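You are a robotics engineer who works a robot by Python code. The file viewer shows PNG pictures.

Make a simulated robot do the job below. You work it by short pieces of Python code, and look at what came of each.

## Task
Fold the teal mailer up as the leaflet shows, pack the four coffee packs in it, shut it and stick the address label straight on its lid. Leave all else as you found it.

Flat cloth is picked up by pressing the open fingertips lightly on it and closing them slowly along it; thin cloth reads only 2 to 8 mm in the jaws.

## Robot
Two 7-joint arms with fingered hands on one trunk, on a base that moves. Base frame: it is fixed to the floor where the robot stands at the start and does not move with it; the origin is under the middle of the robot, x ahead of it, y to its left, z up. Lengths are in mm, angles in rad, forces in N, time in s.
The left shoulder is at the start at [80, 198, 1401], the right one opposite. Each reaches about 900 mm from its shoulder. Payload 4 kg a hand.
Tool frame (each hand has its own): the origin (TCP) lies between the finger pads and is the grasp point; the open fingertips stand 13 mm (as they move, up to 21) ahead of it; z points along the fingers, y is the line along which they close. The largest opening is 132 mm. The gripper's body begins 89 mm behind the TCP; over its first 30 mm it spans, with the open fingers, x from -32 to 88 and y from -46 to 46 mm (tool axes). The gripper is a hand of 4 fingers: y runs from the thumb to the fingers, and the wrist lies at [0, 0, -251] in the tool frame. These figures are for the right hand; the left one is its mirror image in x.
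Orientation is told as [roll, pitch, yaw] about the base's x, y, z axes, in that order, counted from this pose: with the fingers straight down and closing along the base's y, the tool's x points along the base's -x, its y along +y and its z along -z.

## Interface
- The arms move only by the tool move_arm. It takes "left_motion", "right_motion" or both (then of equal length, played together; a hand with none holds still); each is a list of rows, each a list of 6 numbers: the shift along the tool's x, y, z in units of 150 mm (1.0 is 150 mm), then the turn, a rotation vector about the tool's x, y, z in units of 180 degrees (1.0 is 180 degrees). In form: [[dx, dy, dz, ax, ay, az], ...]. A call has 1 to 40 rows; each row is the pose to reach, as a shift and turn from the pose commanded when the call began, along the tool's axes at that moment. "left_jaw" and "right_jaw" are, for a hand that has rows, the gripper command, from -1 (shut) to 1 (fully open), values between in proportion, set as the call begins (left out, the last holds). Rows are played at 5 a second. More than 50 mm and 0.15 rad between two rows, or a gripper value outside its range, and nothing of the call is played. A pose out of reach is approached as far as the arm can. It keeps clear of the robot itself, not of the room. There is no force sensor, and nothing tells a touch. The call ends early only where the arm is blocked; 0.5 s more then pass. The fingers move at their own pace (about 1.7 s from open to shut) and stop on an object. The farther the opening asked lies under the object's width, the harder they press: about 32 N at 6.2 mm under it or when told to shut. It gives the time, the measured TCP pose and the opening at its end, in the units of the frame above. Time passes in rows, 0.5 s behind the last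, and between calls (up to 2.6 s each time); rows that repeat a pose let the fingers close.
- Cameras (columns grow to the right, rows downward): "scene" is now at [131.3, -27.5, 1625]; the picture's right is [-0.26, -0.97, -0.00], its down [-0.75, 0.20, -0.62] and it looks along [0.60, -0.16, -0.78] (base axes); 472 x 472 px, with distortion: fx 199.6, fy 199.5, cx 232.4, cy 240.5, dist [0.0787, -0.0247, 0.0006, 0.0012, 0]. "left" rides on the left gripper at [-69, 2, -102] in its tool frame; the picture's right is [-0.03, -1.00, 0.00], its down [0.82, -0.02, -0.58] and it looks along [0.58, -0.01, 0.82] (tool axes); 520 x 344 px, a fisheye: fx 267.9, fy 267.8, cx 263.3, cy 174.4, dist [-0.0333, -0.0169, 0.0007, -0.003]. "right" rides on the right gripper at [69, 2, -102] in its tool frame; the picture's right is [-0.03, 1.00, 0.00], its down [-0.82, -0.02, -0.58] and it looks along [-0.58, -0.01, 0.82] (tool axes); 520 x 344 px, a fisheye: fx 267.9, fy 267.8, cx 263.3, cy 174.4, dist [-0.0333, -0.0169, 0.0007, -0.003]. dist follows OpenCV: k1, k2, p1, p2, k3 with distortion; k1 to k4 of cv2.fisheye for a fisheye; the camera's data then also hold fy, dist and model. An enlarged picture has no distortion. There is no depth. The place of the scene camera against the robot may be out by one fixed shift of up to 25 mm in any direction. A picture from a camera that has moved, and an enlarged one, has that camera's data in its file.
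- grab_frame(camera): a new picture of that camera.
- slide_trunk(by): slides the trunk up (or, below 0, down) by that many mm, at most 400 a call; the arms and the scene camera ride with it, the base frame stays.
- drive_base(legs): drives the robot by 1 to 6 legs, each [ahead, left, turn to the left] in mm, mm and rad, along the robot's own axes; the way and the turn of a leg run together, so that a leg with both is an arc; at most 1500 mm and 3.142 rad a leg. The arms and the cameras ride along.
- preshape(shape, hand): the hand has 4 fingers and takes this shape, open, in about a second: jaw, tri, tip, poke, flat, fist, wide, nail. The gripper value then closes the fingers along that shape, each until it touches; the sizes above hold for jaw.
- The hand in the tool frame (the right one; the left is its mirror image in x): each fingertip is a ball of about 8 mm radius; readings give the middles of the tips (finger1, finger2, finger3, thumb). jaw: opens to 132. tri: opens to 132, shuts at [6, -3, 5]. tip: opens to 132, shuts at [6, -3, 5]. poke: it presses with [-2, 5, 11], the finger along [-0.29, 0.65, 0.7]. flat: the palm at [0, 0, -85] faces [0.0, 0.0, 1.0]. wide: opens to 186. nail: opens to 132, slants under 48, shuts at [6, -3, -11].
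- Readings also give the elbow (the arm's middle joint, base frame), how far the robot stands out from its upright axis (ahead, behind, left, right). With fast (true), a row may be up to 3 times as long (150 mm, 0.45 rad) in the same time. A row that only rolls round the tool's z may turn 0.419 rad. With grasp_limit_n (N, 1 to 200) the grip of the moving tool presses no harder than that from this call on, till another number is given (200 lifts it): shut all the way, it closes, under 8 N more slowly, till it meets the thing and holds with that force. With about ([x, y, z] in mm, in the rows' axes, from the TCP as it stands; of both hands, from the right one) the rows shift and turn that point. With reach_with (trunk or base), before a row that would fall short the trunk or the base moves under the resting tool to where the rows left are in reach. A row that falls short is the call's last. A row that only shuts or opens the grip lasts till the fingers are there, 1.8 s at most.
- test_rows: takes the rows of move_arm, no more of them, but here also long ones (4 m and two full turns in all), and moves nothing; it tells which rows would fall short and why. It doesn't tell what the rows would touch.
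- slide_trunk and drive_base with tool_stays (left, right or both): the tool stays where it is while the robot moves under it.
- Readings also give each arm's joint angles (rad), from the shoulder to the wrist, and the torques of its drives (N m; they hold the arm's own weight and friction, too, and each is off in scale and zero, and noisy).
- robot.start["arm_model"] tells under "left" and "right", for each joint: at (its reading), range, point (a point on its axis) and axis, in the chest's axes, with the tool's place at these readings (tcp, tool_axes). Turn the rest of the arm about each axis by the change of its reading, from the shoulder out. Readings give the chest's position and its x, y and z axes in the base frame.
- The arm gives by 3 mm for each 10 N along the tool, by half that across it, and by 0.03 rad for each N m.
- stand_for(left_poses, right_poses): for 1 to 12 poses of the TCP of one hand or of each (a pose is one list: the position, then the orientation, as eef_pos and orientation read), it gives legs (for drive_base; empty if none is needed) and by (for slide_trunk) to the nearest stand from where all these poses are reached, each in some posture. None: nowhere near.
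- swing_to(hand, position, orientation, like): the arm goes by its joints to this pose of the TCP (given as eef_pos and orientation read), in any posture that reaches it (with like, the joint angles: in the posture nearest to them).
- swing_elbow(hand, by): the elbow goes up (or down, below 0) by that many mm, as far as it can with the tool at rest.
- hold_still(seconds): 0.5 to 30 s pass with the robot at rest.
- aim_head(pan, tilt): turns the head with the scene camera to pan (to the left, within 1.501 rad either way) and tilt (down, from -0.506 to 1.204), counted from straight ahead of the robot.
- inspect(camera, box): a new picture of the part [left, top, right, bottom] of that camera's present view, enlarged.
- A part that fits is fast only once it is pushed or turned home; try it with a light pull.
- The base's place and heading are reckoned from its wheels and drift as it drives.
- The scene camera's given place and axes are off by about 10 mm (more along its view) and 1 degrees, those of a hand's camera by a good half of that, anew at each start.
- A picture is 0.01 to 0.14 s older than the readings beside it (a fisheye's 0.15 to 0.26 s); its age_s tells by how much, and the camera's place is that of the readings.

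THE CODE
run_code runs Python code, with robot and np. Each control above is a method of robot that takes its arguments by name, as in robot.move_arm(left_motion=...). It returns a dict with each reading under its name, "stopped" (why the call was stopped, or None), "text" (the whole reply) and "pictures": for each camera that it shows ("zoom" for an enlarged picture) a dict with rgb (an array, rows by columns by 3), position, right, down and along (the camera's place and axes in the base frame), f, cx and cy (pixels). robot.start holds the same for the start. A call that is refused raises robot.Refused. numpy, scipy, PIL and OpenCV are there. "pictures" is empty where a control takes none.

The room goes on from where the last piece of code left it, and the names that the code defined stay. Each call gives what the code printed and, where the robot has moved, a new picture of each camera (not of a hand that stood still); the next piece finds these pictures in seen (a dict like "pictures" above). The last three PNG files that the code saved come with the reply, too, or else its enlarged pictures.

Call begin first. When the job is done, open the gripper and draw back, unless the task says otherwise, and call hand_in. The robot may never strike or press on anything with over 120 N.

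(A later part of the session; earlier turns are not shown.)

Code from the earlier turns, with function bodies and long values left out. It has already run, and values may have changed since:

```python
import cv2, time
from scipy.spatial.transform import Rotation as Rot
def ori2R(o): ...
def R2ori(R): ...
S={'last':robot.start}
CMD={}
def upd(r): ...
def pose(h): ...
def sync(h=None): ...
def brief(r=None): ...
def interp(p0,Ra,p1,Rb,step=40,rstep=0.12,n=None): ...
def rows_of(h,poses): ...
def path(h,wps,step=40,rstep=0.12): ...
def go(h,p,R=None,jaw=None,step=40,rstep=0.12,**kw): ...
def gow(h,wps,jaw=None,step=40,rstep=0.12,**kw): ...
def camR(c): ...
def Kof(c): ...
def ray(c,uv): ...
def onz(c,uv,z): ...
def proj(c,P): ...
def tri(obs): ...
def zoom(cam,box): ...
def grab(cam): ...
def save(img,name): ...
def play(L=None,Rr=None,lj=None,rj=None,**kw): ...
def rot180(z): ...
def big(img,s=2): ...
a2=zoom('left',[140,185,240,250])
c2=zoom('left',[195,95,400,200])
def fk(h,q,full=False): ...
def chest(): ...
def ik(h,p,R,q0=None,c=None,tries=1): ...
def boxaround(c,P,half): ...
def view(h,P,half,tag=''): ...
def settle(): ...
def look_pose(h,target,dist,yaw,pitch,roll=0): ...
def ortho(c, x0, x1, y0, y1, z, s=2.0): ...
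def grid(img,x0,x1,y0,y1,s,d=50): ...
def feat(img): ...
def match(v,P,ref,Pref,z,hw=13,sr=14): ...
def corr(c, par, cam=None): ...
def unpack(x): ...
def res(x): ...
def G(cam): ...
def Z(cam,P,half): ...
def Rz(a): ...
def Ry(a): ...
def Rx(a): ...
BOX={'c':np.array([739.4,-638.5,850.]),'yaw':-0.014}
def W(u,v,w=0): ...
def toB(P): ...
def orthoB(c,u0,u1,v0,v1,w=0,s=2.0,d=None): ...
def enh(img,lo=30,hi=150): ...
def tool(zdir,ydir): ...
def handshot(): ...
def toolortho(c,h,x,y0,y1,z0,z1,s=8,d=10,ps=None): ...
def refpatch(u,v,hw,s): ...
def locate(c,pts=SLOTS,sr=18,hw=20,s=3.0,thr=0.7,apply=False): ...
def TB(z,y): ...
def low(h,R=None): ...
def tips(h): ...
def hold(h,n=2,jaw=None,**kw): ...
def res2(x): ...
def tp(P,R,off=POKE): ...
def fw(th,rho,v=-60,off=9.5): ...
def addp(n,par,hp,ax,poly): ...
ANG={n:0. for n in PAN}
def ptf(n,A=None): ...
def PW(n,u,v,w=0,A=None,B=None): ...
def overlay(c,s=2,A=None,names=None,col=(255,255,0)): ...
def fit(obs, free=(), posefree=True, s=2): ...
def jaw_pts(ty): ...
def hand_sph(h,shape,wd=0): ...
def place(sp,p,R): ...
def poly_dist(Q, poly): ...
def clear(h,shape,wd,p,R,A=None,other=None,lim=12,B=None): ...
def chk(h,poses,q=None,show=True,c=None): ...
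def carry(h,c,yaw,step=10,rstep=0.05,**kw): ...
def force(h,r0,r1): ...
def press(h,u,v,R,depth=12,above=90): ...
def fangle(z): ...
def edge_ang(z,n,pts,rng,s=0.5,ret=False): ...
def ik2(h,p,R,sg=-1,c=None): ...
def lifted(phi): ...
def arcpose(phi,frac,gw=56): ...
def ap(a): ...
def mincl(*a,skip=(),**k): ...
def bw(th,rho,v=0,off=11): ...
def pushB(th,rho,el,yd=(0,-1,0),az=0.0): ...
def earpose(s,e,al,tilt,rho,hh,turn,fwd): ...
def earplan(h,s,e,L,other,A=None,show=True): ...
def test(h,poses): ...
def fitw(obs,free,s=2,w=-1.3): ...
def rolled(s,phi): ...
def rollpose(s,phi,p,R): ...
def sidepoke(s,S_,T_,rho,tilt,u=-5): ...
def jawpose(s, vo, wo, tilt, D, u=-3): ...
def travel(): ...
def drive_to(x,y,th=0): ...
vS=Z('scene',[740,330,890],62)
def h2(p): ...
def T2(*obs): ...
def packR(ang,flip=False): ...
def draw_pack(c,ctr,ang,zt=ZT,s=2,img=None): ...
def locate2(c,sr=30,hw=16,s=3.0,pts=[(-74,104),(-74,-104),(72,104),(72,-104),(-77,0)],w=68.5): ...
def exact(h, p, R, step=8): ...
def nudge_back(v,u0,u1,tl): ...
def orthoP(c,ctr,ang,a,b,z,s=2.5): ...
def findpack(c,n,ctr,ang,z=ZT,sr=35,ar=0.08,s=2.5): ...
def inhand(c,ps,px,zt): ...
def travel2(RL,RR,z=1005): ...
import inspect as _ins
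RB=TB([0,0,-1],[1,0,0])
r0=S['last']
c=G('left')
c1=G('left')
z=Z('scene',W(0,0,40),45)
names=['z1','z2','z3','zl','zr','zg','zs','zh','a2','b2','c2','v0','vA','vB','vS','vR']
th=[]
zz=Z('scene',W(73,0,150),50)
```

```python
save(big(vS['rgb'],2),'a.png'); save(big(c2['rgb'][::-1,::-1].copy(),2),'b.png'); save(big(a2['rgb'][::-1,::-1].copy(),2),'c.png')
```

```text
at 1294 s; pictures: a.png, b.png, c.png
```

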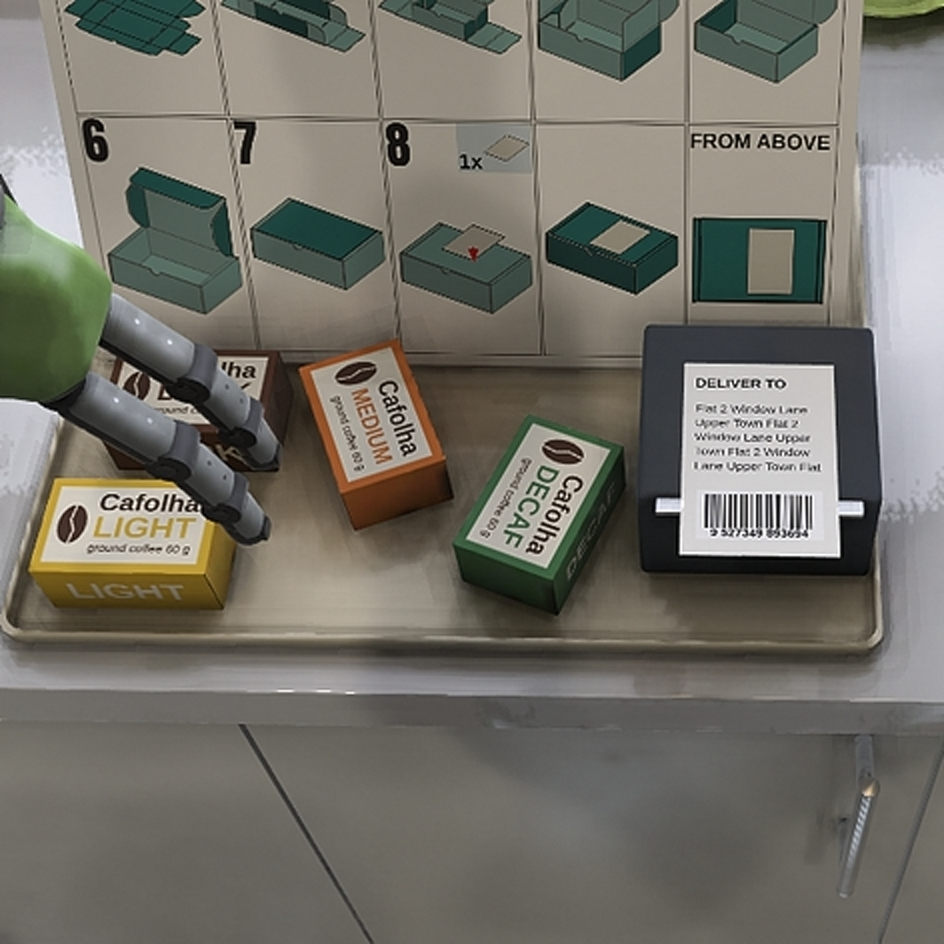

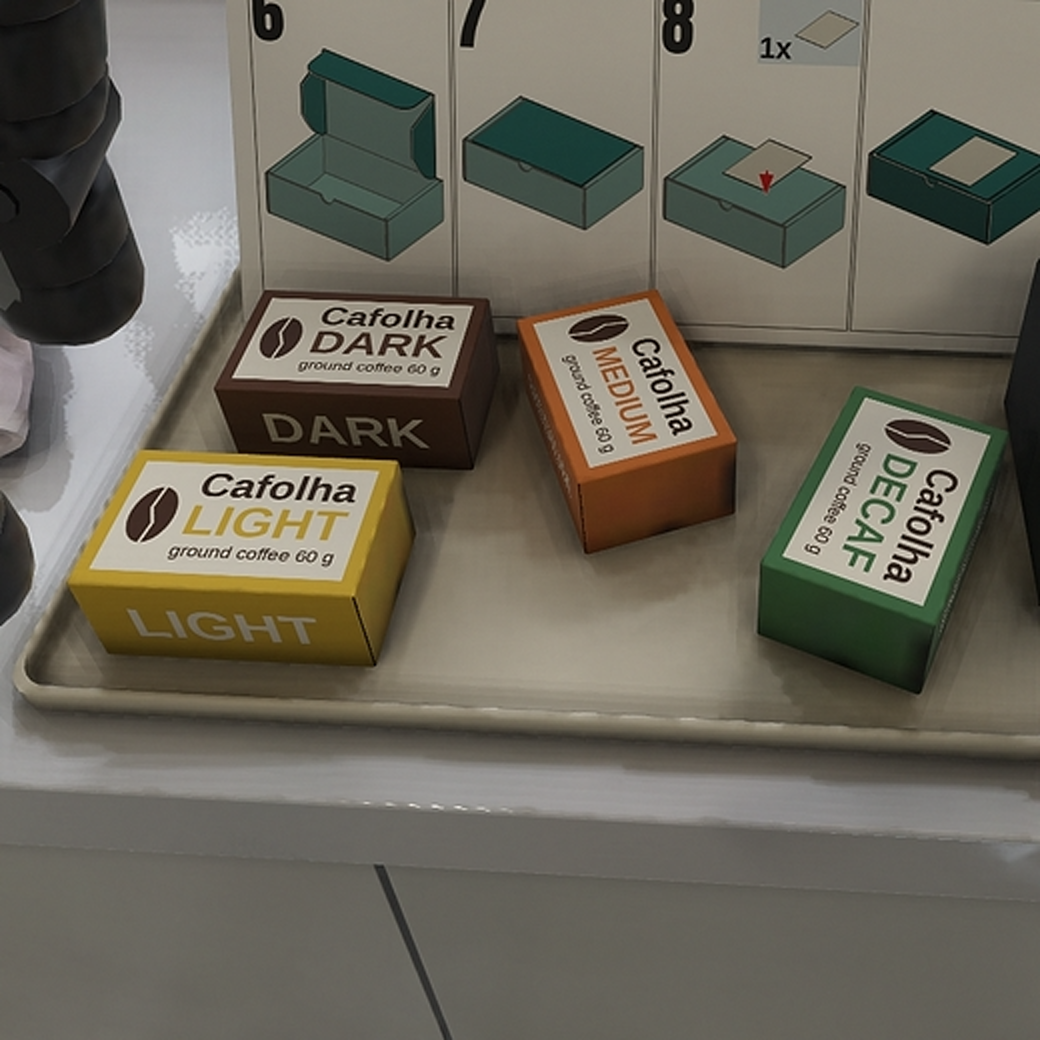

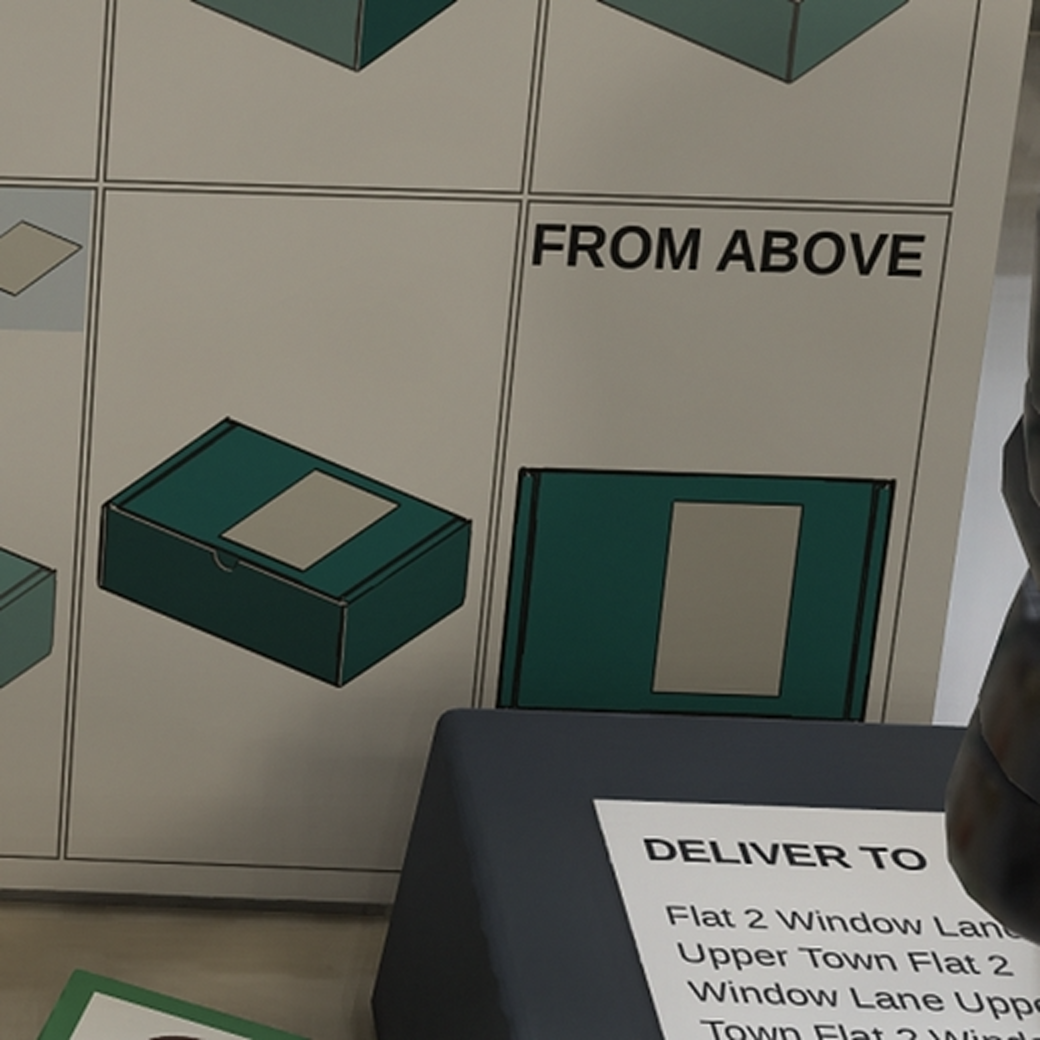

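```python
def lidp(s,v,n=0,A=None): return PW('lid',140+s,v,n,A=A)
def tuckp(s,v,n=0,A=None): return PW('tuck',279+s,v,n,A=A)
def PR(n,A=None): return Rz(BOX['yaw'])@ptf(n,A)[0]
print(toB(lidp(139,0)),toB(lidp(0,0)),chest()[0])
# top pinch of lid
for h,v in(('left',-30),('right',30)):
    for ys in (1,-1):
        R=TB([0,0,-1],[ys,0,0]); print(h,ys,ik2(h,lidp(128,v,-1.3),R), clear(h,'jaw',3,lidp(128,v,-1.3),R))
# side pinch of tuck, right hand
for ys in(1,-1):
    q=None
    for ph in (0,30,60,90,100):
        A=dict(ANG,tuck=ph); M=PR('tuck',A); R=tool(M[:,1],ys*M[:,2]); p=tuckp(33,-75,-1.3,A)
        if q is None: q,e=ik2('right',p,R)
        else: q,e=ik('right',p,R,q)
        print('side',ys,ph,np.round(q,2),round(e,1),clear('right','jaw',3,p,R,A))
# tuck pinch from front
A=dict(ANG,tuck=58); M=PR('tuck',A)
for h,v in(('left',-20),('right',20)):
    for ys in (1,-1):
        R=tool(-M[:,0],ys*M[:,2]); p=tuckp(22,v,-1.3,A); print(h,ys,ik2(h,p,R), clear(h,'jaw',3,p,R,A))
```

```text
[ 80.09    0.    207.797] [73.411 -0.    68.958] [ 191.5 -599.  1325.7]
left 1 (array([-0.341,  0.879,  0.844,  0.035,  0.771, -2.192,  1.152]), 0.0) {'lid': (-0.6, 'f3d'), 'tuck': (8.8, 'f0d')}
left -1 (array([-0.341,  0.843,  0.682,  0.355,  0.913, -2.404, -1.849]), 0.0) {'lid': (-0.6, 'f1d'), 'tuck': (8.8, 'f2d')}
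right 1 (array([-0.428,  1.042,  0.634,  0.035,  0.727, -2.116,  1.116]), 0.0) {'lid': (-0.6, 'f2d'), 'tuck': (8.8, 'f1d')}
right -1 (array([-0.428,  0.996,  0.491,  0.346,  0.854, -2.319, -1.898]), 0.0) {'lid': (-0.6, 'f0d'), 'tuck': (8.8, 'f3d')}
side 1 0 [ 0.17  0.79  0.32  0.35  2.34 -2.23 -2.42] 0.0 {'lid': (8.9, 'f0d'), 'tuck': (-0.3, 'f2d'), 'dR': (9.0, 'cam')}
side 1 30 [ 0.18  0.66  0.34  0.55  2.37 -2.24 -2.84] 0.0 {'lid': (8.9, 'f0d'), 'tuck': (-0.3, 'f3d')}
side 1 60 [ 0.19  0.79 -0.21  1.18  2.41 -2.33 -3.  ] 31.9 {'lid': (8.9, 'f0d'), 'tuck': (-0.3, 'f2d')}
side 1 90 [ 0.21  0.87 -0.21  1.14  2.79 -2.86 -3.  ] 88.8 {'lid': (6.0, 'f0m'), 'tuck': (-0.3, 'f2d'), 'dR': (5.0, 'f0p')}
side 1 100 [ 0.21  0.82 -0.21  1.28  2.76 -2.86 -3.  ] 107.1 {'lid': (0.5, 'f0m'), 'tuck': (-0.3, 'f1d'), 'dR': (-2.0, 'f0p')}
side -1 0 [ 0.17  0.85  0.44  0.03  2.31 -2.22  0.59] 0.0 {'lid': (8.9, 'f2d'), 'tuck': (-0.3, 'f0d')}
side -1 30 [ 0.18  0.64  0.57  0.24  2.34 -2.24  0.2 ] 0.0 {'lid': (8.9, 'f2d'), 'tuck': (-0.3, 'f1d')}
side -1 60 [ 0.18  0.55  0.55  0.39  2.36 -2.25 -0.27] 0.0 {'lid': (8.9, 'f2d'), 'tuck': (-0.3, 'f0d')}
side -1 90 [ 0.19  0.54  0.46  0.49  2.36 -2.25 -0.79] 0.0 {'lid': (6.0, 'f2m'), 'tuck': (-0.3, 'f0d'), 'dR': (5.0, 'f2p')}
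side -1 100 [ 0.19  0.56  0.42  0.51  2.36 -2.25 -0.97] 0.0 {'lid': (0.5, 'f2m'), 'tuck': (-0.3, 'f3d'), 'dR': (-2.0, 'f2p')}
left 1 (array([-0.531, -0.158,  0.978,  1.364, -0.004, -1.587, -2.2  ]), 0.0) {'lid': (10.7, 'f1d'), 'tuck': (-0.3, 'f1d')}
left -1 (array([-0.531, -0.157,  0.976,  1.365, -0.003, -1.588,  0.942]), 0.0) {'lid': (10.7, 'f3d'), 'tuck': (-0.3, 'f3d')}
right 1 (array([-0.615, -0.089,  0.963,  1.285, -0.021, -1.562, -2.193]), 0.0) {'lid': (10.7, 'f0d'), 'tuck': (-0.3, 'f0d')}
right -1 (array([-0.615, -0.092,  0.97 ,  1.28 , -0.022, -1.56 ,  0.948]), 0.0) {'lid': (10.7, 'f2d'), 'tuck': (-0.3, 'f2d')}
at 1294 s; pictures: none, as the robot has not moved
```

```python
go('left',W(-50,290,150),RB)
upd(robot.slide_trunk(by=70)); sync(); print(chest()[0])
upd(robot.preshape(shape='jaw',hand='right')); sync('right')
def sidep(ph,be=0,v=-68,s=36):
    A=dict(ANG,tuck=ph,lid=ANG['lid']+be); M=PR('tuck',A); return tuckp(s,v,-1.3,A),tool(M[:,1],-M[:,2])
p0,R0=sidep(ANG['tuck'],0,-150)
P=path('right',[(p0+[-20,-40,10],R0),(p0,R0)])
print(test('right',P)); 
print([clear('right','jaw',36,p,R,lim=25) for p,R in P[::3]+[P[-1]]])
for ph,be in((30,20),(60,20),(90,20),(95,20)):
    print(ph,clear('right','jaw',3,*sidep(ph,be),A=dict(ANG,tuck=ph,lid=ANG['lid']+be)))
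```

```text
[ 190.6 -597.3 1390.7]
right hand would fall short: row 5, 6, 7, 8, 9, 10, 11, 12, 13, 14, 15, 16, 17, 18, 19, 20, 21 (row 5: joint 4, 6 at its end (1 is at the shoulder); short by 10.0 mm and 0.122 rad; the last pose is in reach with the trunk moved by -100.0 mm; with reach_with the robot looks for a place from which the rows are in reach)
False
[{}, {}, {}, {}, {}, {}, {}, {}]
30 {'lid': (11.6, 'f2d'), 'tuck': (-0.3, 'f1d')}
60 {'lid': (11.6, 'f2d'), 'tuck': (-0.3, 'f0d')}
90 {'lid': (9.0, 'f2m'), 'tuck': (-0.3, 'f1d'), 'dR': (6.2, 'body')}
95 {'lid': (6.0, 'f2m'), 'tuck': (-0.3, 'f0d'), 'dR': (4.4, 'body')}
at 1297 s; pictures: scene, right, left
```

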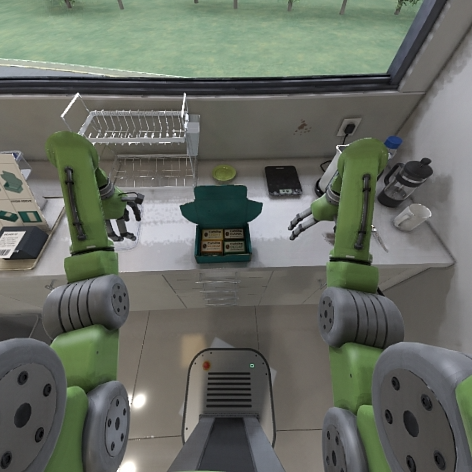

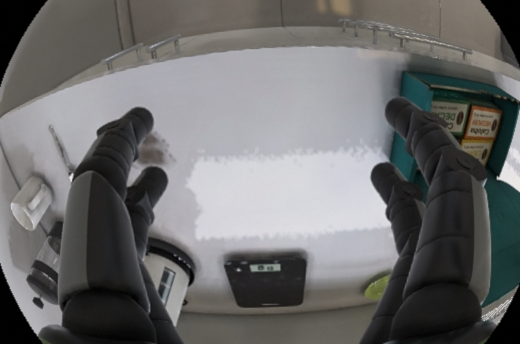

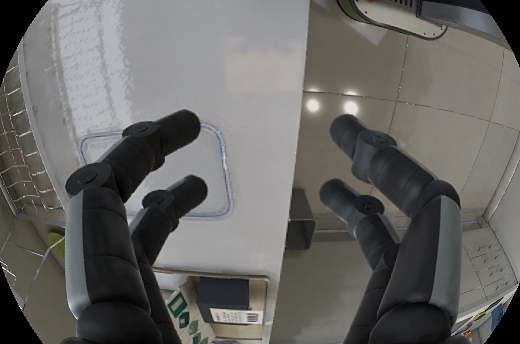

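```python
np.set_printoptions(precision=2,suppress=True,linewidth=150)
q=np.array(S['last']['right_joint angles']); print(q)
P_,R_,pts,axs=fk('right',q,True); print(pts,axs)
for cz in (1390,1330,1280):
    cc=chest()[0].copy(); cc[2]=cz
    print(cz,'start',ik2('right',p0,R0,c=cc),'grip',ik2('right',*sidep(0),c=cc),'end',ik2('right',*sidep(90,20),c=cc))
for p,R in P[::2]:
    q,e=ik('right',p,R,q); print(p,q,round(e,1))
```

```text
[ 0.18 -0.34  1.68  0.67  1.15 -2.7  -0.6 ]
[[  76.5  -196.4   100.5 ]
 [  76.67 -196.42    0.5 ]
 [  22.01 -186.34 -158.  ]
 [ 190.81 -217.94 -160.73]
 [ 292.66 -236.97 -151.09]
 [ 476.67 -271.36  -61.47]
 [ 477.05 -271.15 -131.46]] [[ 0.   -0.   -1.  ]
 [-0.18 -0.98  0.  ]
 [-0.18 -0.98  0.  ]
 [-0.18 -0.98  0.  ]
 [ 0.89 -0.17  0.43]
 [ 0.71 -0.49 -0.5 ]
 [ 0.01  0.   -1.  ]]
1390 start (array([ 0.3 ,  1.12, -0.21,  0.33,  2.29, -2.31,  0.56]), 17.1) grip (array([ 0.16,  1.1 , -0.21,  0.33,  2.26, -2.17,  0.45]), 4.2) end (array([ 0.2 ,  0.37,  0.65,  0.23,  2.3 , -2.25, -1.39]), 0.0)
1330 start (array([ 0.3 ,  1.2 , -0.21,  0.33,  2.41, -2.42,  0.72]), 1.9) grip (array([ 0.16,  0.85,  0.44,  0.03,  2.3 , -2.21,  0.57]), 0.0) end (array([ 0.2 ,  0.22,  0.91,  0.29,  2.36, -2.27, -1.21]), 0.0)
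1280 start (array([ 0.3 ,  1.55, -0.39,  0.03,  2.36, -2.41,  0.58]), 0.0) grip (array([ 0.16,  0.74,  0.68,  0.03,  2.33, -2.21,  0.72]), 0.0) end (array([ 0.2 ,  0.16,  1.07,  0.31,  2.39, -2.27, -1.08]), 0.0)
[ 681.85 -859.32 1078.28] [ 0.2  -0.18  1.66  0.48  1.27 -2.77 -0.46] 0.0
[ 697.96 -846.97 1081.64] [ 0.23  0.13  1.58  0.1   1.41 -2.79 -0.29] 0.0
[ 714.07 -834.61 1085.  ] [ 0.26  0.34  1.37  0.03  1.63 -2.86 -0.06] 9.6
[ 730.18 -822.26 1088.36] [ 0.29  0.52  1.11  0.03  1.79 -2.86  0.11] 20.6
[ 746.28 -809.9  1091.72] [ 0.31  0.89  0.59  0.03  1.94 -2.86  0.23] 20.5
[ 762.39 -797.55 1095.08] [ 0.34  1.19  0.14  0.03  2.07 -2.86  0.34] 2.5
[ 778.5  -785.2  1098.44] [ 0.36  1.3  -0.21  0.26  2.26 -2.86  0.54] 5.4
[ 794.6  -772.84 1101.8 ] [ 0.37  1.21 -0.21  0.33  2.36 -2.75  0.66] 11.4
[ 810.71 -760.49 1105.16] [ 0.38  1.16 -0.21  0.33  2.38 -2.57  0.67] 12.4
[ 828.77 -734.31 1101.84] [ 0.34  1.12 -0.21  0.33  2.34 -2.39  0.62] 14.0
at 1297 s; pictures: none, as the robot has not moved
```

```python
upd(robot.slide_trunk(by=-90)); sync(); print(chest()[0]); print(S['last']['text'][:1500])
def fkw(h,q):
    cc,C=chest(); P,R=fk(h,q); return cc+C@P,C@R
def jpath(h,q1,p1=None,R1=None,n=None):
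    q0=np.array(S['last'][h+'_joint angles']); n=n or 12
    pa,Ra=CMD[h]; f0=fkw(h,q0); f1=fkw(h,q1); p1=f1[0] if p1 is None else p1; R1=f1[1] if R1 is None else R1
    out=[]
    for t in np.linspace(0,1,n+1)[1:]:
        p,R=fkw(h,q0+(q1-q0)*t)
        dp=(1-t)*(pa-f0[0])+t*(p1-f1[0]); dr=(1-t)*Rot.from_matrix(Ra@f0[1].T).as_rotvec()+t*Rot.from_matrix(R1@f1[1].T).as_rotvec()
        out.append((p+dp,Rot.from_rotvec(dr).as_matrix()@R))
    return out
p0,R0=sidep(ANG['tuck'],0,-135)
q1,e=ik2('right',p0,R0); print(q1,e)
J=jpath('right',q1,p0,R0)
for p,R in J: print(toB(p),R[:,2],clear('right','jaw',36,p,R,lim=25))
P=path('right',J); print(len(P),test('right',P))
```

```text
[ 191.1 -598.  1303.6]
t: 1299.1
left_eef_pos: [684.3, -282.4, 985.4]
left_orientation: [0.0, 0.002, -1.525]
left_grip_width: 58.3
left_shape: jaw
left_fingertips: [[-18.4, 37.2, 5.3], [18.3, 37.1, 4.4], [17.6, -37.9, 5.0], [-19.4, -37.3, 4.6]]
left_joint angles: [0.267, -0.18, 1.506, 0.709, 1.201, -2.759, 0.974]
left_joint torques: [0.28, 6.75, 9.62, 7.38, 0.0, 0.05, -0.1]
left_elbow: [406.6, -361.7, 1130.8]
right_eef_pos: [674.8, -865.9, 985.7]
right_orientation: [0.003, -0.004, 0.002]
right_grip_width: 131.6
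right_shape: jaw
right_fingertips: [[17.8, 73.9, 5.4], [-17.9, 73.4, 4.3], [-18.1, -73.9, 5.8], [17.9, -75.1, 5.3]]
right_joint angles: [0.187, -0.332, 1.644, 0.714, 1.178, -2.728, -0.576]
right_joint torques: [-0.99, 9.59, 14.14, 6.2, -0.05, 0.08, -0.14]
right_elbow: [387.1, -815.6, 1136.3]
trunk travel left (down, up): [-711.0, 129.0]
robot x, y, heading: [192.2, -597.4, 0.009]
stands out: [568.0, 275.0, 371.0, 355.0]
chest position: [191.1, -598.0, 1303.6]
chest axes: [[1.0, 0.0082, -0.0022], [-0.0082, 1.0, -0.0001], [0.0022, 0.0001, 1.0]]
head pan, tilt: [-0.002, 1.002]
[ 0.27  1.    0.29  0.03  2.4  -2.39  0.72] 0.0
[ -71.3  -270.99  112.5 ] [-0.02  1.   -0.07] {}
[ -56.45 -248.47   98.31] [ 0.    0.99 -0.12] {}
[ -42.37 -226.64   90.1 ] [ 0.04  0.99 -0.15] {}
[ -28.79 -206.     87.91] [ 0.06  0.98 -0.17] {}
[ -15.43 -187.04   91.61] [ 0.08  0.98 -0.17] {}
[  -2.07 -170.23  100.93] [ 0.1   0.98 -0.16] {}
[  11.48 -156.    115.45] [ 0.1   0.98 -0.14] {'dR': (21.1, 'f0m')}
[  25.34 -144.74  134.64] [ 0.09  0.99 -0.12] {'dR': (4.6, 'f0m')}
[  39.57 -136.79  157.84] [ 0.07  0.99 -0.09] {'dR': (-9.0, 'f0m')}
[  54.13 -132.41  184.29] [ 0.04  1.   -0.06] {'lid': (23.1, 'f0d'), 'dR': (-8.0, 'f1d')}
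[  68.92 -131.77  213.18] [ 0.    1.   -0.03] {'dR': (5.0, 'f1d')}
[  83.72 -135.    243.64] [-0.05  1.   -0.  ] {}
every row is in reach
12 True
at 1299 s; pictures: scene, right, left
```

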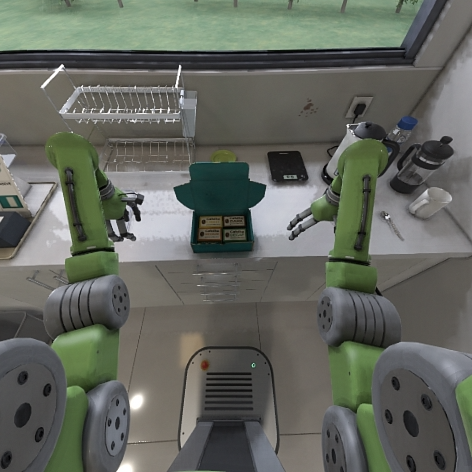

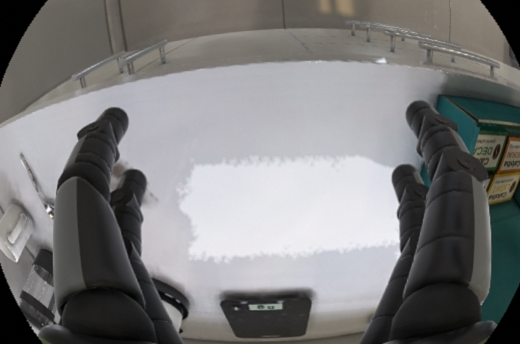

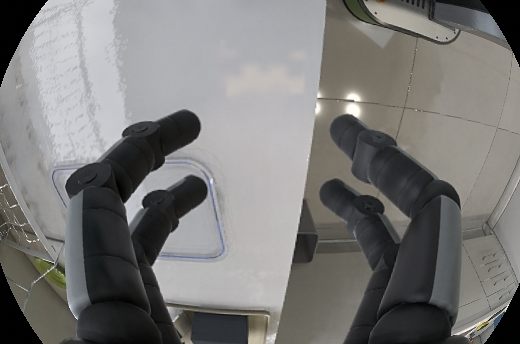

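```python
import types,dis
used={}
for k,f in list(globals().items()):
    if isinstance(f,types.FunctionType) and f.__globals__ is globals():
        def walk(co):
            for i in dis.get_instructions(co):
                if i.opname=='LOAD_GLOBAL': yield i.argval
            for cc_ in co.co_consts:
                if isinstance(cc_,types.CodeType): yield from walk(cc_)
        for n in walk(f.__code__):
            if n in globals() and not callable(globals()[n]) and not isinstance(globals()[n],types.ModuleType): used.setdefault(n,set()).add(k)
print(used)
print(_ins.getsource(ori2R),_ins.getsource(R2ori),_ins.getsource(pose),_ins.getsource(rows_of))
```

```text
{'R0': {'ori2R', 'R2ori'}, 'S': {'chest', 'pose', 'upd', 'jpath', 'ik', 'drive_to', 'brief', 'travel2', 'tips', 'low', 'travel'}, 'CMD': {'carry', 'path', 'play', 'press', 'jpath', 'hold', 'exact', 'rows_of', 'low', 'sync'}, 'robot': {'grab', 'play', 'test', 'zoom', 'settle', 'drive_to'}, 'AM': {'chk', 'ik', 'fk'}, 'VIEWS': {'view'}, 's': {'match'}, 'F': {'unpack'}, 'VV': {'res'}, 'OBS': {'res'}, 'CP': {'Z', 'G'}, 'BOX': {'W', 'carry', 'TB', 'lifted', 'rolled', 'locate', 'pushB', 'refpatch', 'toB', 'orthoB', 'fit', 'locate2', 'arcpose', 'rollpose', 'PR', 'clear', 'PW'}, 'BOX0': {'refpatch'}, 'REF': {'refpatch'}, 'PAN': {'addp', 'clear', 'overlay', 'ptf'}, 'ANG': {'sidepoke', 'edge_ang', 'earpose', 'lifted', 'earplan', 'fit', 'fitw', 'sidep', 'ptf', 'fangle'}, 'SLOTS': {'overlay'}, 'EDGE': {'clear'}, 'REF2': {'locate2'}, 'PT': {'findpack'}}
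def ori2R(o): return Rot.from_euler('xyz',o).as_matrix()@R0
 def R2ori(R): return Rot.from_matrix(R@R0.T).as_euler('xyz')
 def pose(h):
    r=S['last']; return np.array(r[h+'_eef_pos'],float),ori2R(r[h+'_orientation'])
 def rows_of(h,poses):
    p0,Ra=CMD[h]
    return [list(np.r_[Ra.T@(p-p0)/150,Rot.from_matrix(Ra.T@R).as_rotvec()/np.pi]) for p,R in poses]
at 1299 s; pictures: none, as the robot has not moved
```

```python
def ori2R(o): return Rot.from_euler('xyz',o).as_matrix()@np.diag([-1.,1,-1])
def R2ori(R): return Rot.from_matrix(R@np.diag([-1.,1,-1])).as_euler('xyz')
sync(); print(CMD['right'][1], fkw('right',np.array(S['last']['right_joint angles'])))
pa,Ra=sidep(ANG['tuck'],0,-135)
q1,e=ik2('right',pa+W(-30,-40,15)-W(0,0,0),Ra); print(q1,e)
J=jpath('right',q1)+[(pa,Ra)]
for p,R in J: print(toB(p),R[:,2],clear('right','jaw',36,p,R,lim=25))
P=path('right',J); print(len(P),test('right',P))
```

```text
[[-1. -0.  0.]
 [-0.  1.  0.]
 [-0.  0. -1.]] (array([ 670.75, -865.62,  987.59]), array([[-1., -0.,  0.],
       [-0.,  1.,  0.],
       [-0.,  0., -1.]]))
[ 0.35  0.78  0.61  0.05  2.55 -2.56  0.95] 0.0
[ -74.64 -273.16  116.92] [-0.02  0.12 -0.99] {}
[ -62.9  -253.    106.46] [-0.05  0.24 -0.97] {}
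[ -51.7  -233.7   101.28] [-0.07  0.36 -0.93] {}
[ -40.78 -215.77  101.38] [-0.09  0.48 -0.87] {}
[ -29.92 -199.7   106.69] [-0.11  0.59 -0.8 ] {}
[ -18.92 -186.    116.99] [-0.13  0.69 -0.72] {}
[  -7.62 -175.1   131.95] [-0.13  0.77 -0.62] {}
[   4.06 -167.42  151.14] [-0.13  0.85 -0.51] {'dR': (22.7, 'f1m')}
[  16.13 -163.31  174.03] [-0.12  0.91 -0.39] {'dR': (13.6, 'f1m')}
[  28.54 -163.08  200.03] [-0.11  0.96 -0.26] {'dR': (12.2, 'f1d')}
[  41.15 -166.94  228.47] [-0.08  0.99 -0.13] {}
[  53.76 -175.01  258.64] [-0.05  1.   -0.  ] {}
[  83.72 -135.    243.64] [-0.05  1.    0.  ] {}
every row is in reach
26 True
at 1299 s; pictures: scene
```

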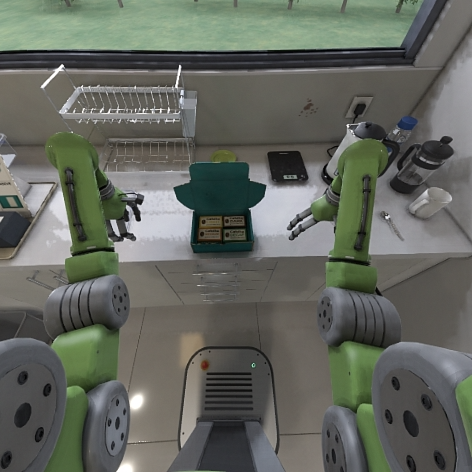

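```python
J2=[(p+np.array([-18,0,0])*np.sin(np.pi*min(1,(i+1)/13)),R) for i,(p,R) in enumerate(J[:-1])]+[(pa,Ra)]
hold('right',3,jaw=36/66-1,grasp_limit_n=15)
gow('right',J2); print(exact('right',pa,Ra)); brief()
c=G('right'); save(overlay(c,2,names=['lid','tuck','dR']),'a.png')
z=Z('scene',W(73,-40,180),60); save(overlay(z,2,names=['lid','tuck','dR']),'b.png')
```

```text
[-0.9  0.9  0.5]
t 1309.5 stopped None
  left [684.4, -282.7, 985.0] [0.0, 0.002, -1.525] w 58.3 jaw q [0.267, -0.176, 1.634, 0.585, 1.216, -2.777, 0.988] elb [402.5, -363.4, 1132.2]
  right [837.3, -700.0, 1095.9] [-1.549, 1.507, -3.074] w 35.3 jaw q [0.272, 0.833, 0.536, 0.094, 2.443, -2.4, 0.857] elb [557.1, -872.2, 1169.8]
at 1309 s; pictures: scene, right, a.png, b.png
```

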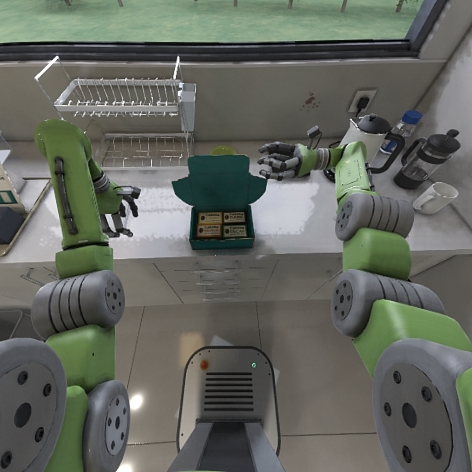

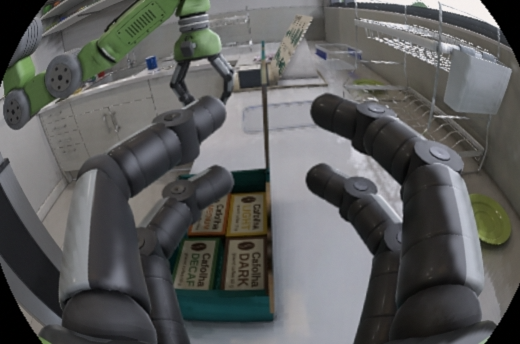

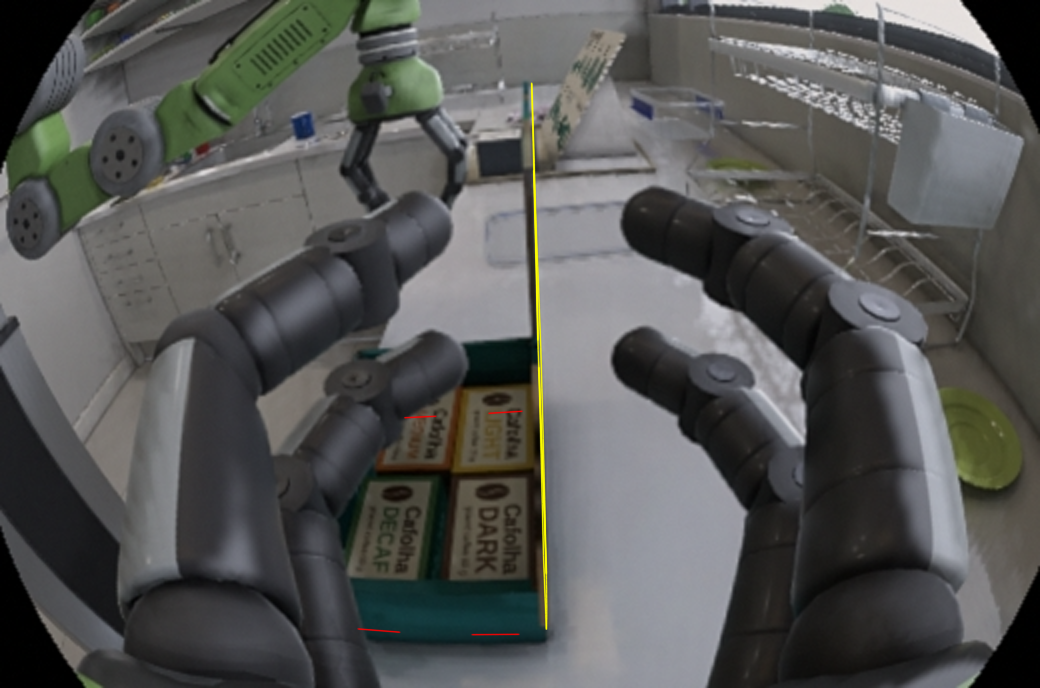

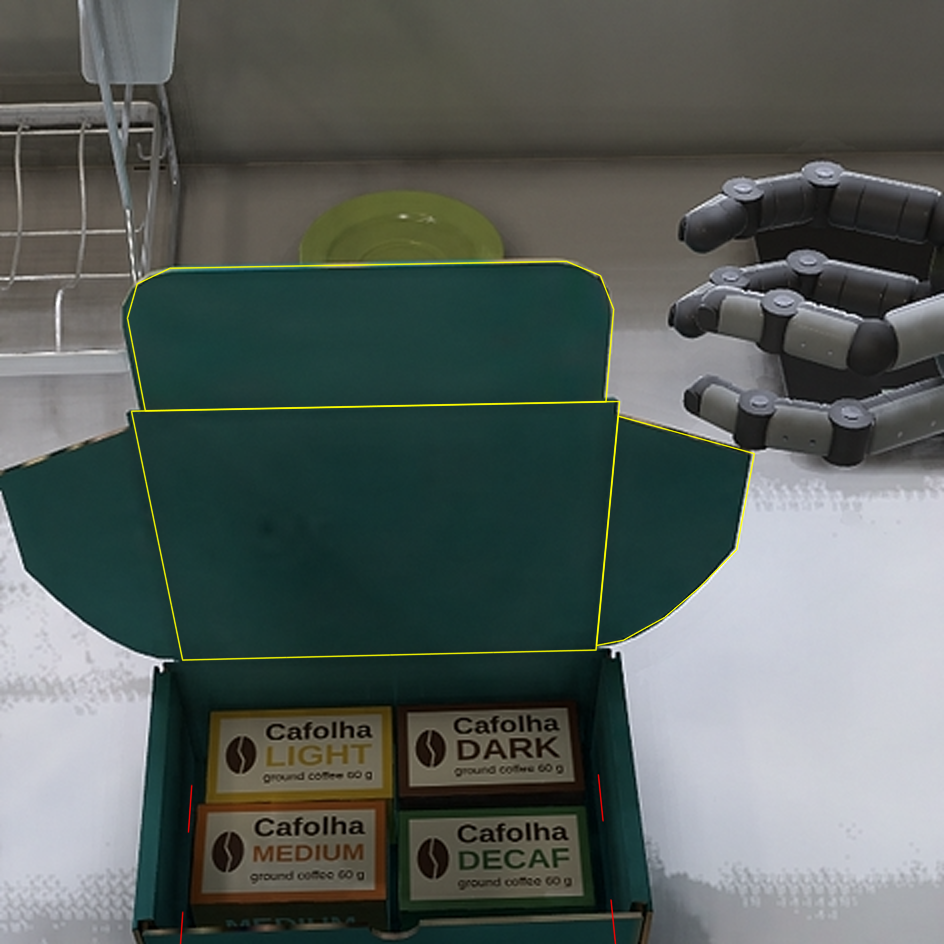

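```python
t0=ANG['tuck']
seq=[sidep(ph,20*min(1,(ph-t0)/25),-66,35) for ph in np.arange(t0,91,3.5)]
print(test('right',path('right',[sidep(t0,0,-66,35)]+seq)))
exact('right',*sidep(t0,0,-66,35),step=12)
hold('right',6,jaw=2.5/66-1); brief()
gow('right',seq[1:14],step=8,rstep=0.07)
print(np.degrees(0), np.arange(t0,91,3.5)[13]); brief()
A1=dict(ANG,tuck=np.arange(t0,91,3.5)[13],lid=ANG['lid']+20)
c=G('right'); save(overlay(c,2,A=A1,names=['lid','tuck','dR','TR']),'a.png')
z=Z('scene',W(30,-40,150),70); save(overlay(z,2,A=A1,names=['lid','tuck','dR','TL','TR']),'b.png')
```

```text
every row is in reach
True
t 1314.9 stopped None
  left [685.0, -282.5, 984.1] [0.0, 0.0, -1.525] w 58.3 jaw q [0.267, -0.176, 1.634, 0.585, 1.216, -2.775, 0.988] elb [402.5, -363.4, 1132.2]
  right [835.2, -629.4, 1096.5] [-1.561, 1.505, -3.087] w 0.0 jaw q [0.155, 0.668, 0.689, 0.169, 2.339, -2.203, 0.794] elb [543.9, -836.1, 1148.4]
0.0 44.54261511935839
t 1319.2 stopped None
  left [684.7, -282.7, 984.2] [0.0, 0.002, -1.525] w 58.3 jaw q [0.267, -0.173, 1.628, 0.583, 1.215, -2.775, 0.988] elb [405.5, -360.6, 1130.9]
  right [752.8, -632.9, 1074.1] [1.572, 0.503, 0.05] w 0.0 jaw q [0.188, 0.169, 0.906, 0.641, 2.416, -2.253, -0.11] elb [458.1, -829.4, 1065.3]
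at 1319 s; pictures: scene, right, a.png, b.png
```

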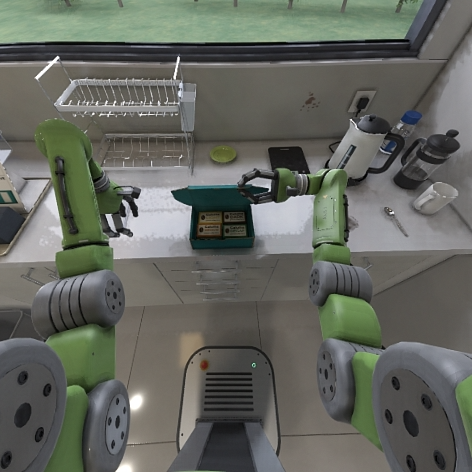

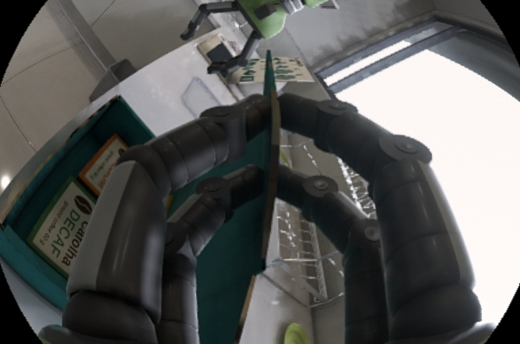

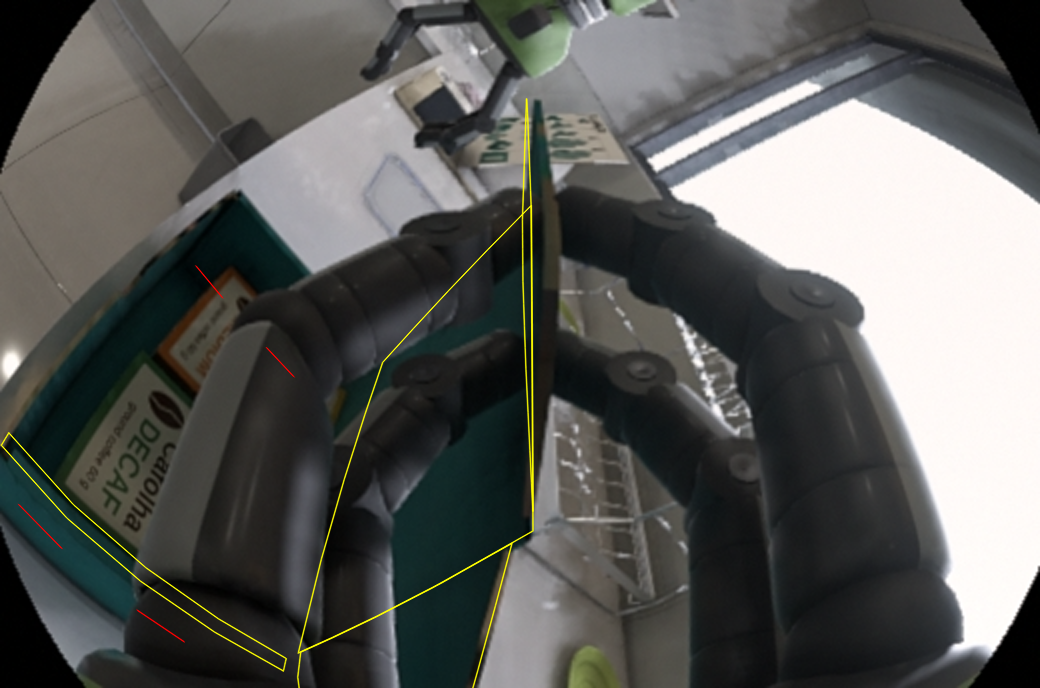

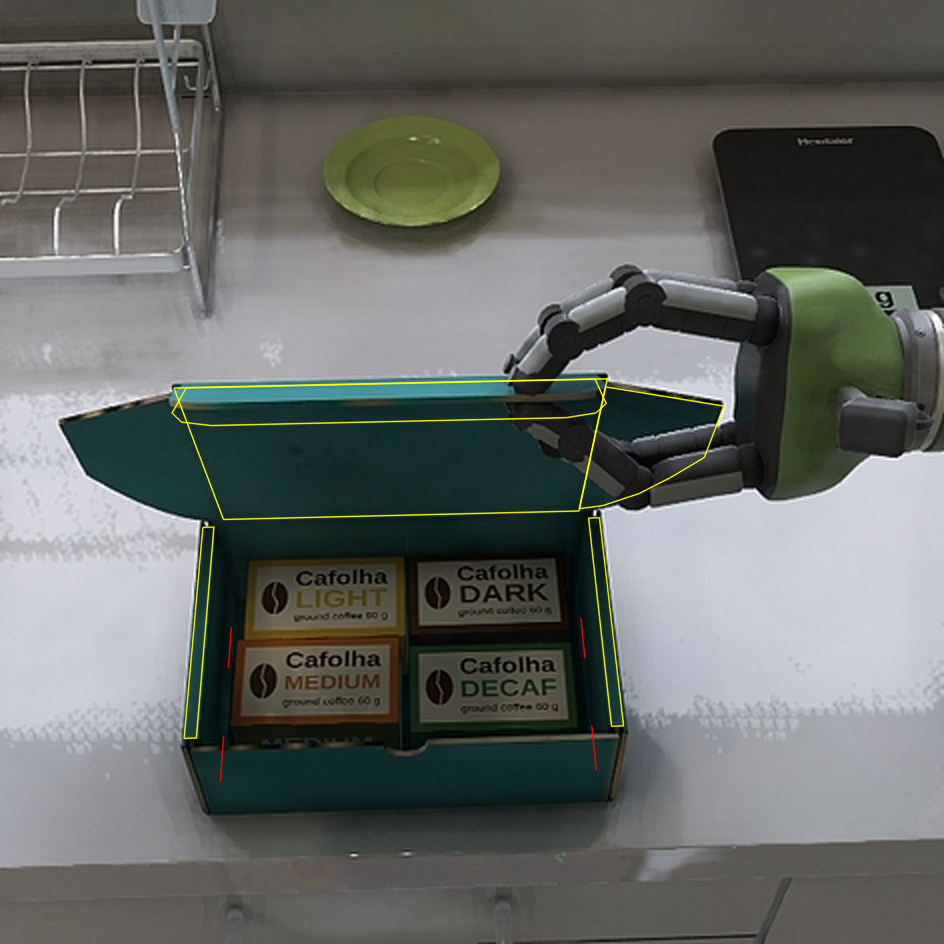

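```python
gow('right',[sidep(ph,20,-66,35) for ph in np.linspace(48,93,13)],step=8,rstep=0.07)
A1=dict(ANG,tuck=93,lid=ANG['lid']+20)
z=Z('scene',W(30,-40,150),70); save(overlay(z,2,A=A1,names=['lid','tuck','dR','TL','TR']),'b.png')
upd(robot.hold_still(seconds=11))
gow('right',[sidep(ph,be,-66,35) for ph,be in zip(np.linspace(90,65,9),np.linspace(18,0,9))],step=8,rstep=0.07)
hold('right',4,jaw=22/66-1)
gow('right',[sidep(65,0,-125,35)],step=12); settle()
A1=dict(ANG,tuck=65)
c=G('right'); save(overlay(c,2,A=A1,names=['lid','tuck','dR','TR']),'a.png')
z=Z('scene',W(30,-40,150),70); save(overlay(z,2,A=A1,names=['lid','tuck','dR','TL','TR']),'c.png')
```

```text
at 1341 s; pictures: scene, right, b.png, a.png, c.png
```

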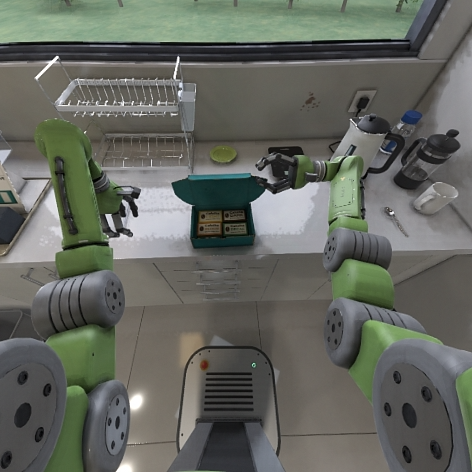

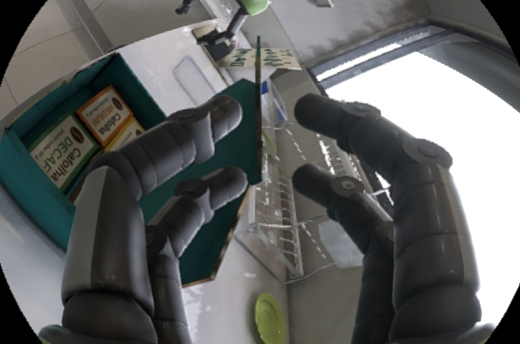

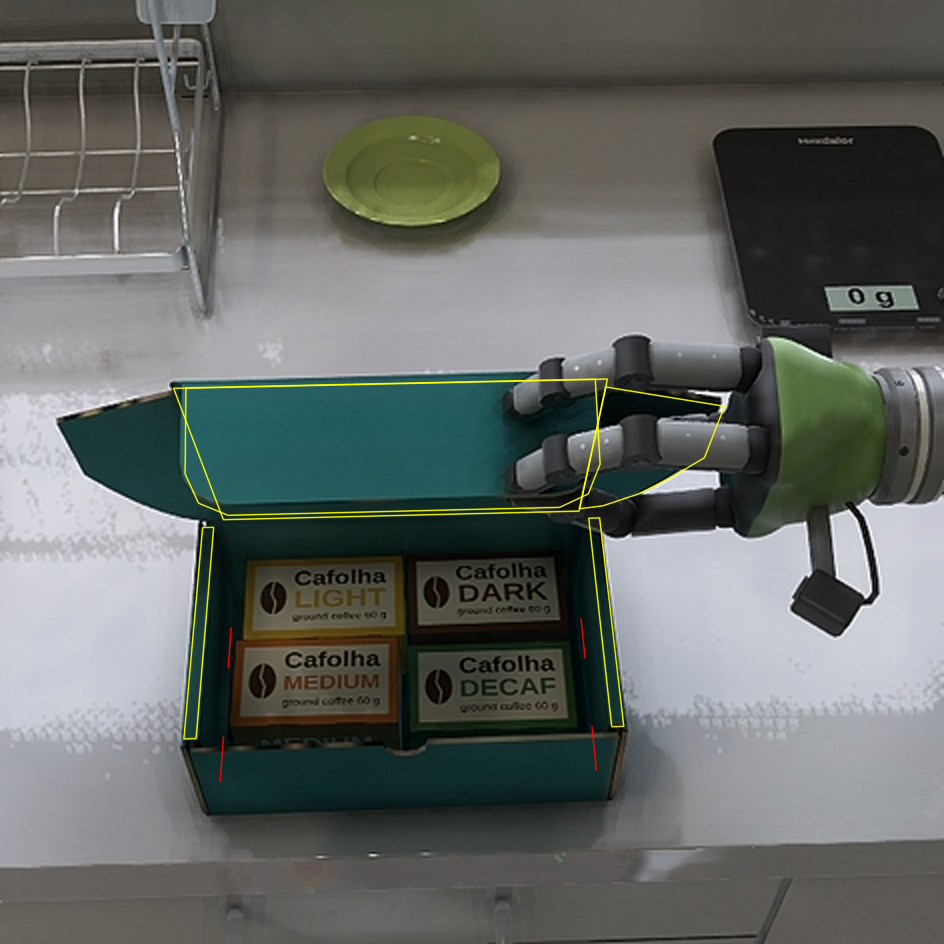

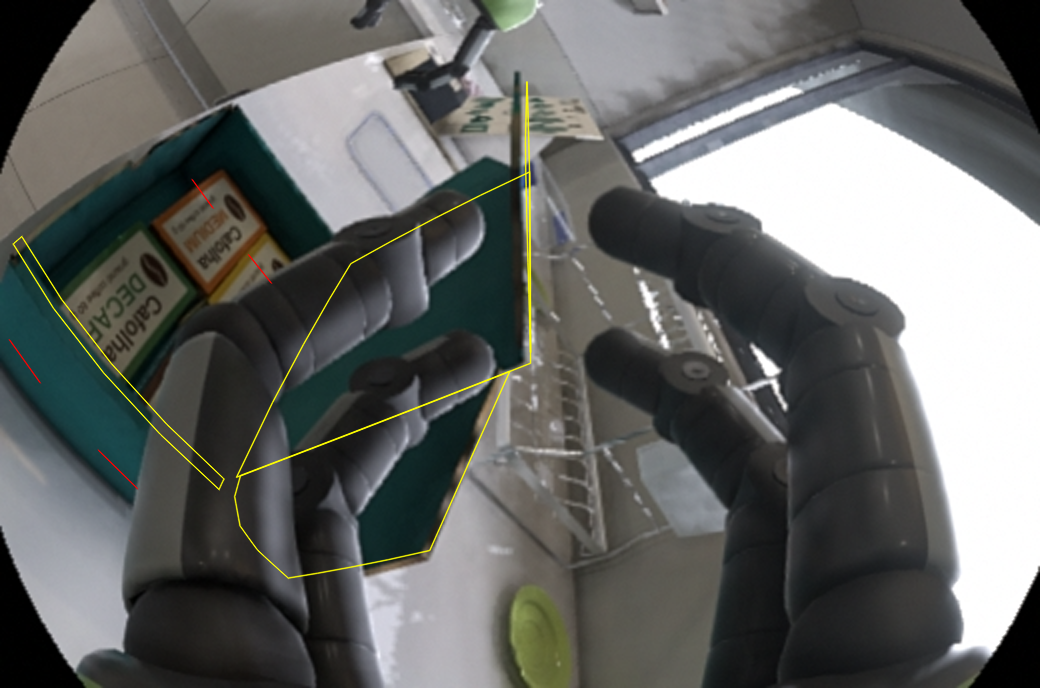

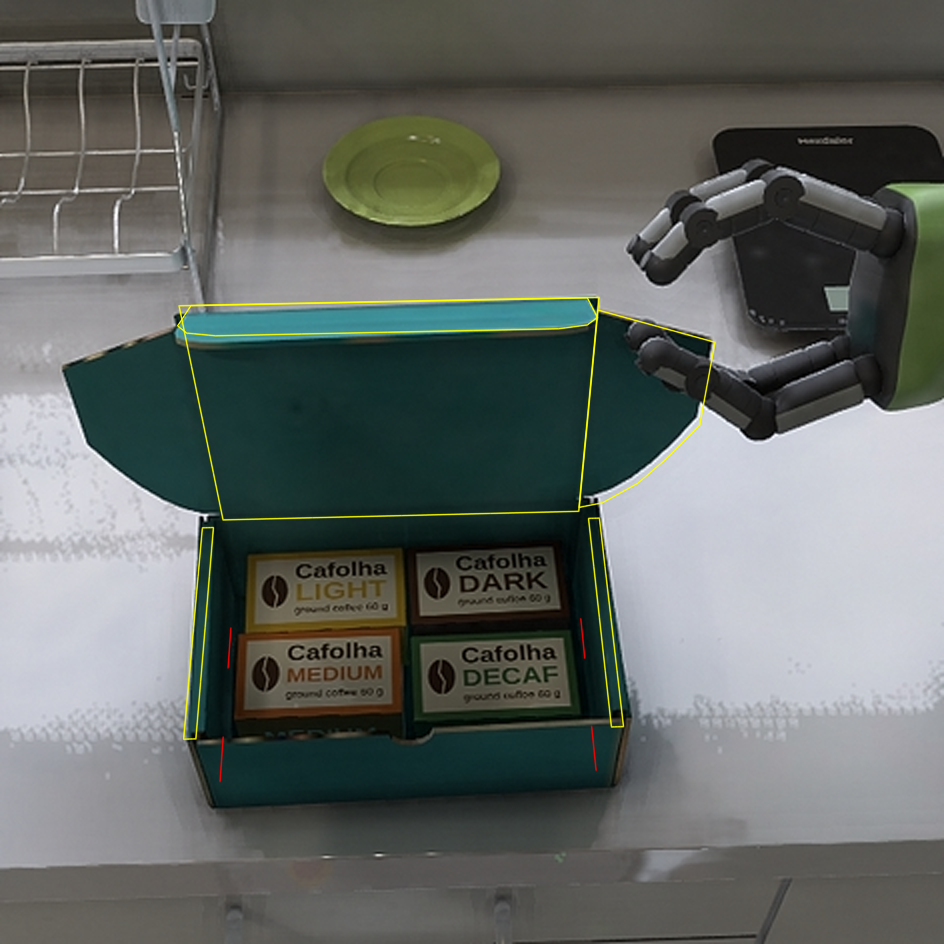

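```python
z=Z('scene',W(0,0,60),60); locate2(z)
cR=G('right')
z=Z('scene',W(50,0,150),55); ANG['tuck']=63
save(overlay(z,2,names=['lid','tuck','dR','dL','TL','TR','F']),'a.png')
```

```text
(-74, 104) [ 5.3 -3. ] 0.97
   (-74, -104) [10.3 -3. ] 0.93
   (72, 104) [2.7 0.7] 0.95
   (72, -104) [9.  0.7] 0.94
   (-77, 0) [ 7.3 -3. ] 0.39
{'c': array([ 754.95, -569.24,  853.2 ]), 'yaw': np.float64(0.07379086918999576)}
at 1341 s; pictures: a.png
```

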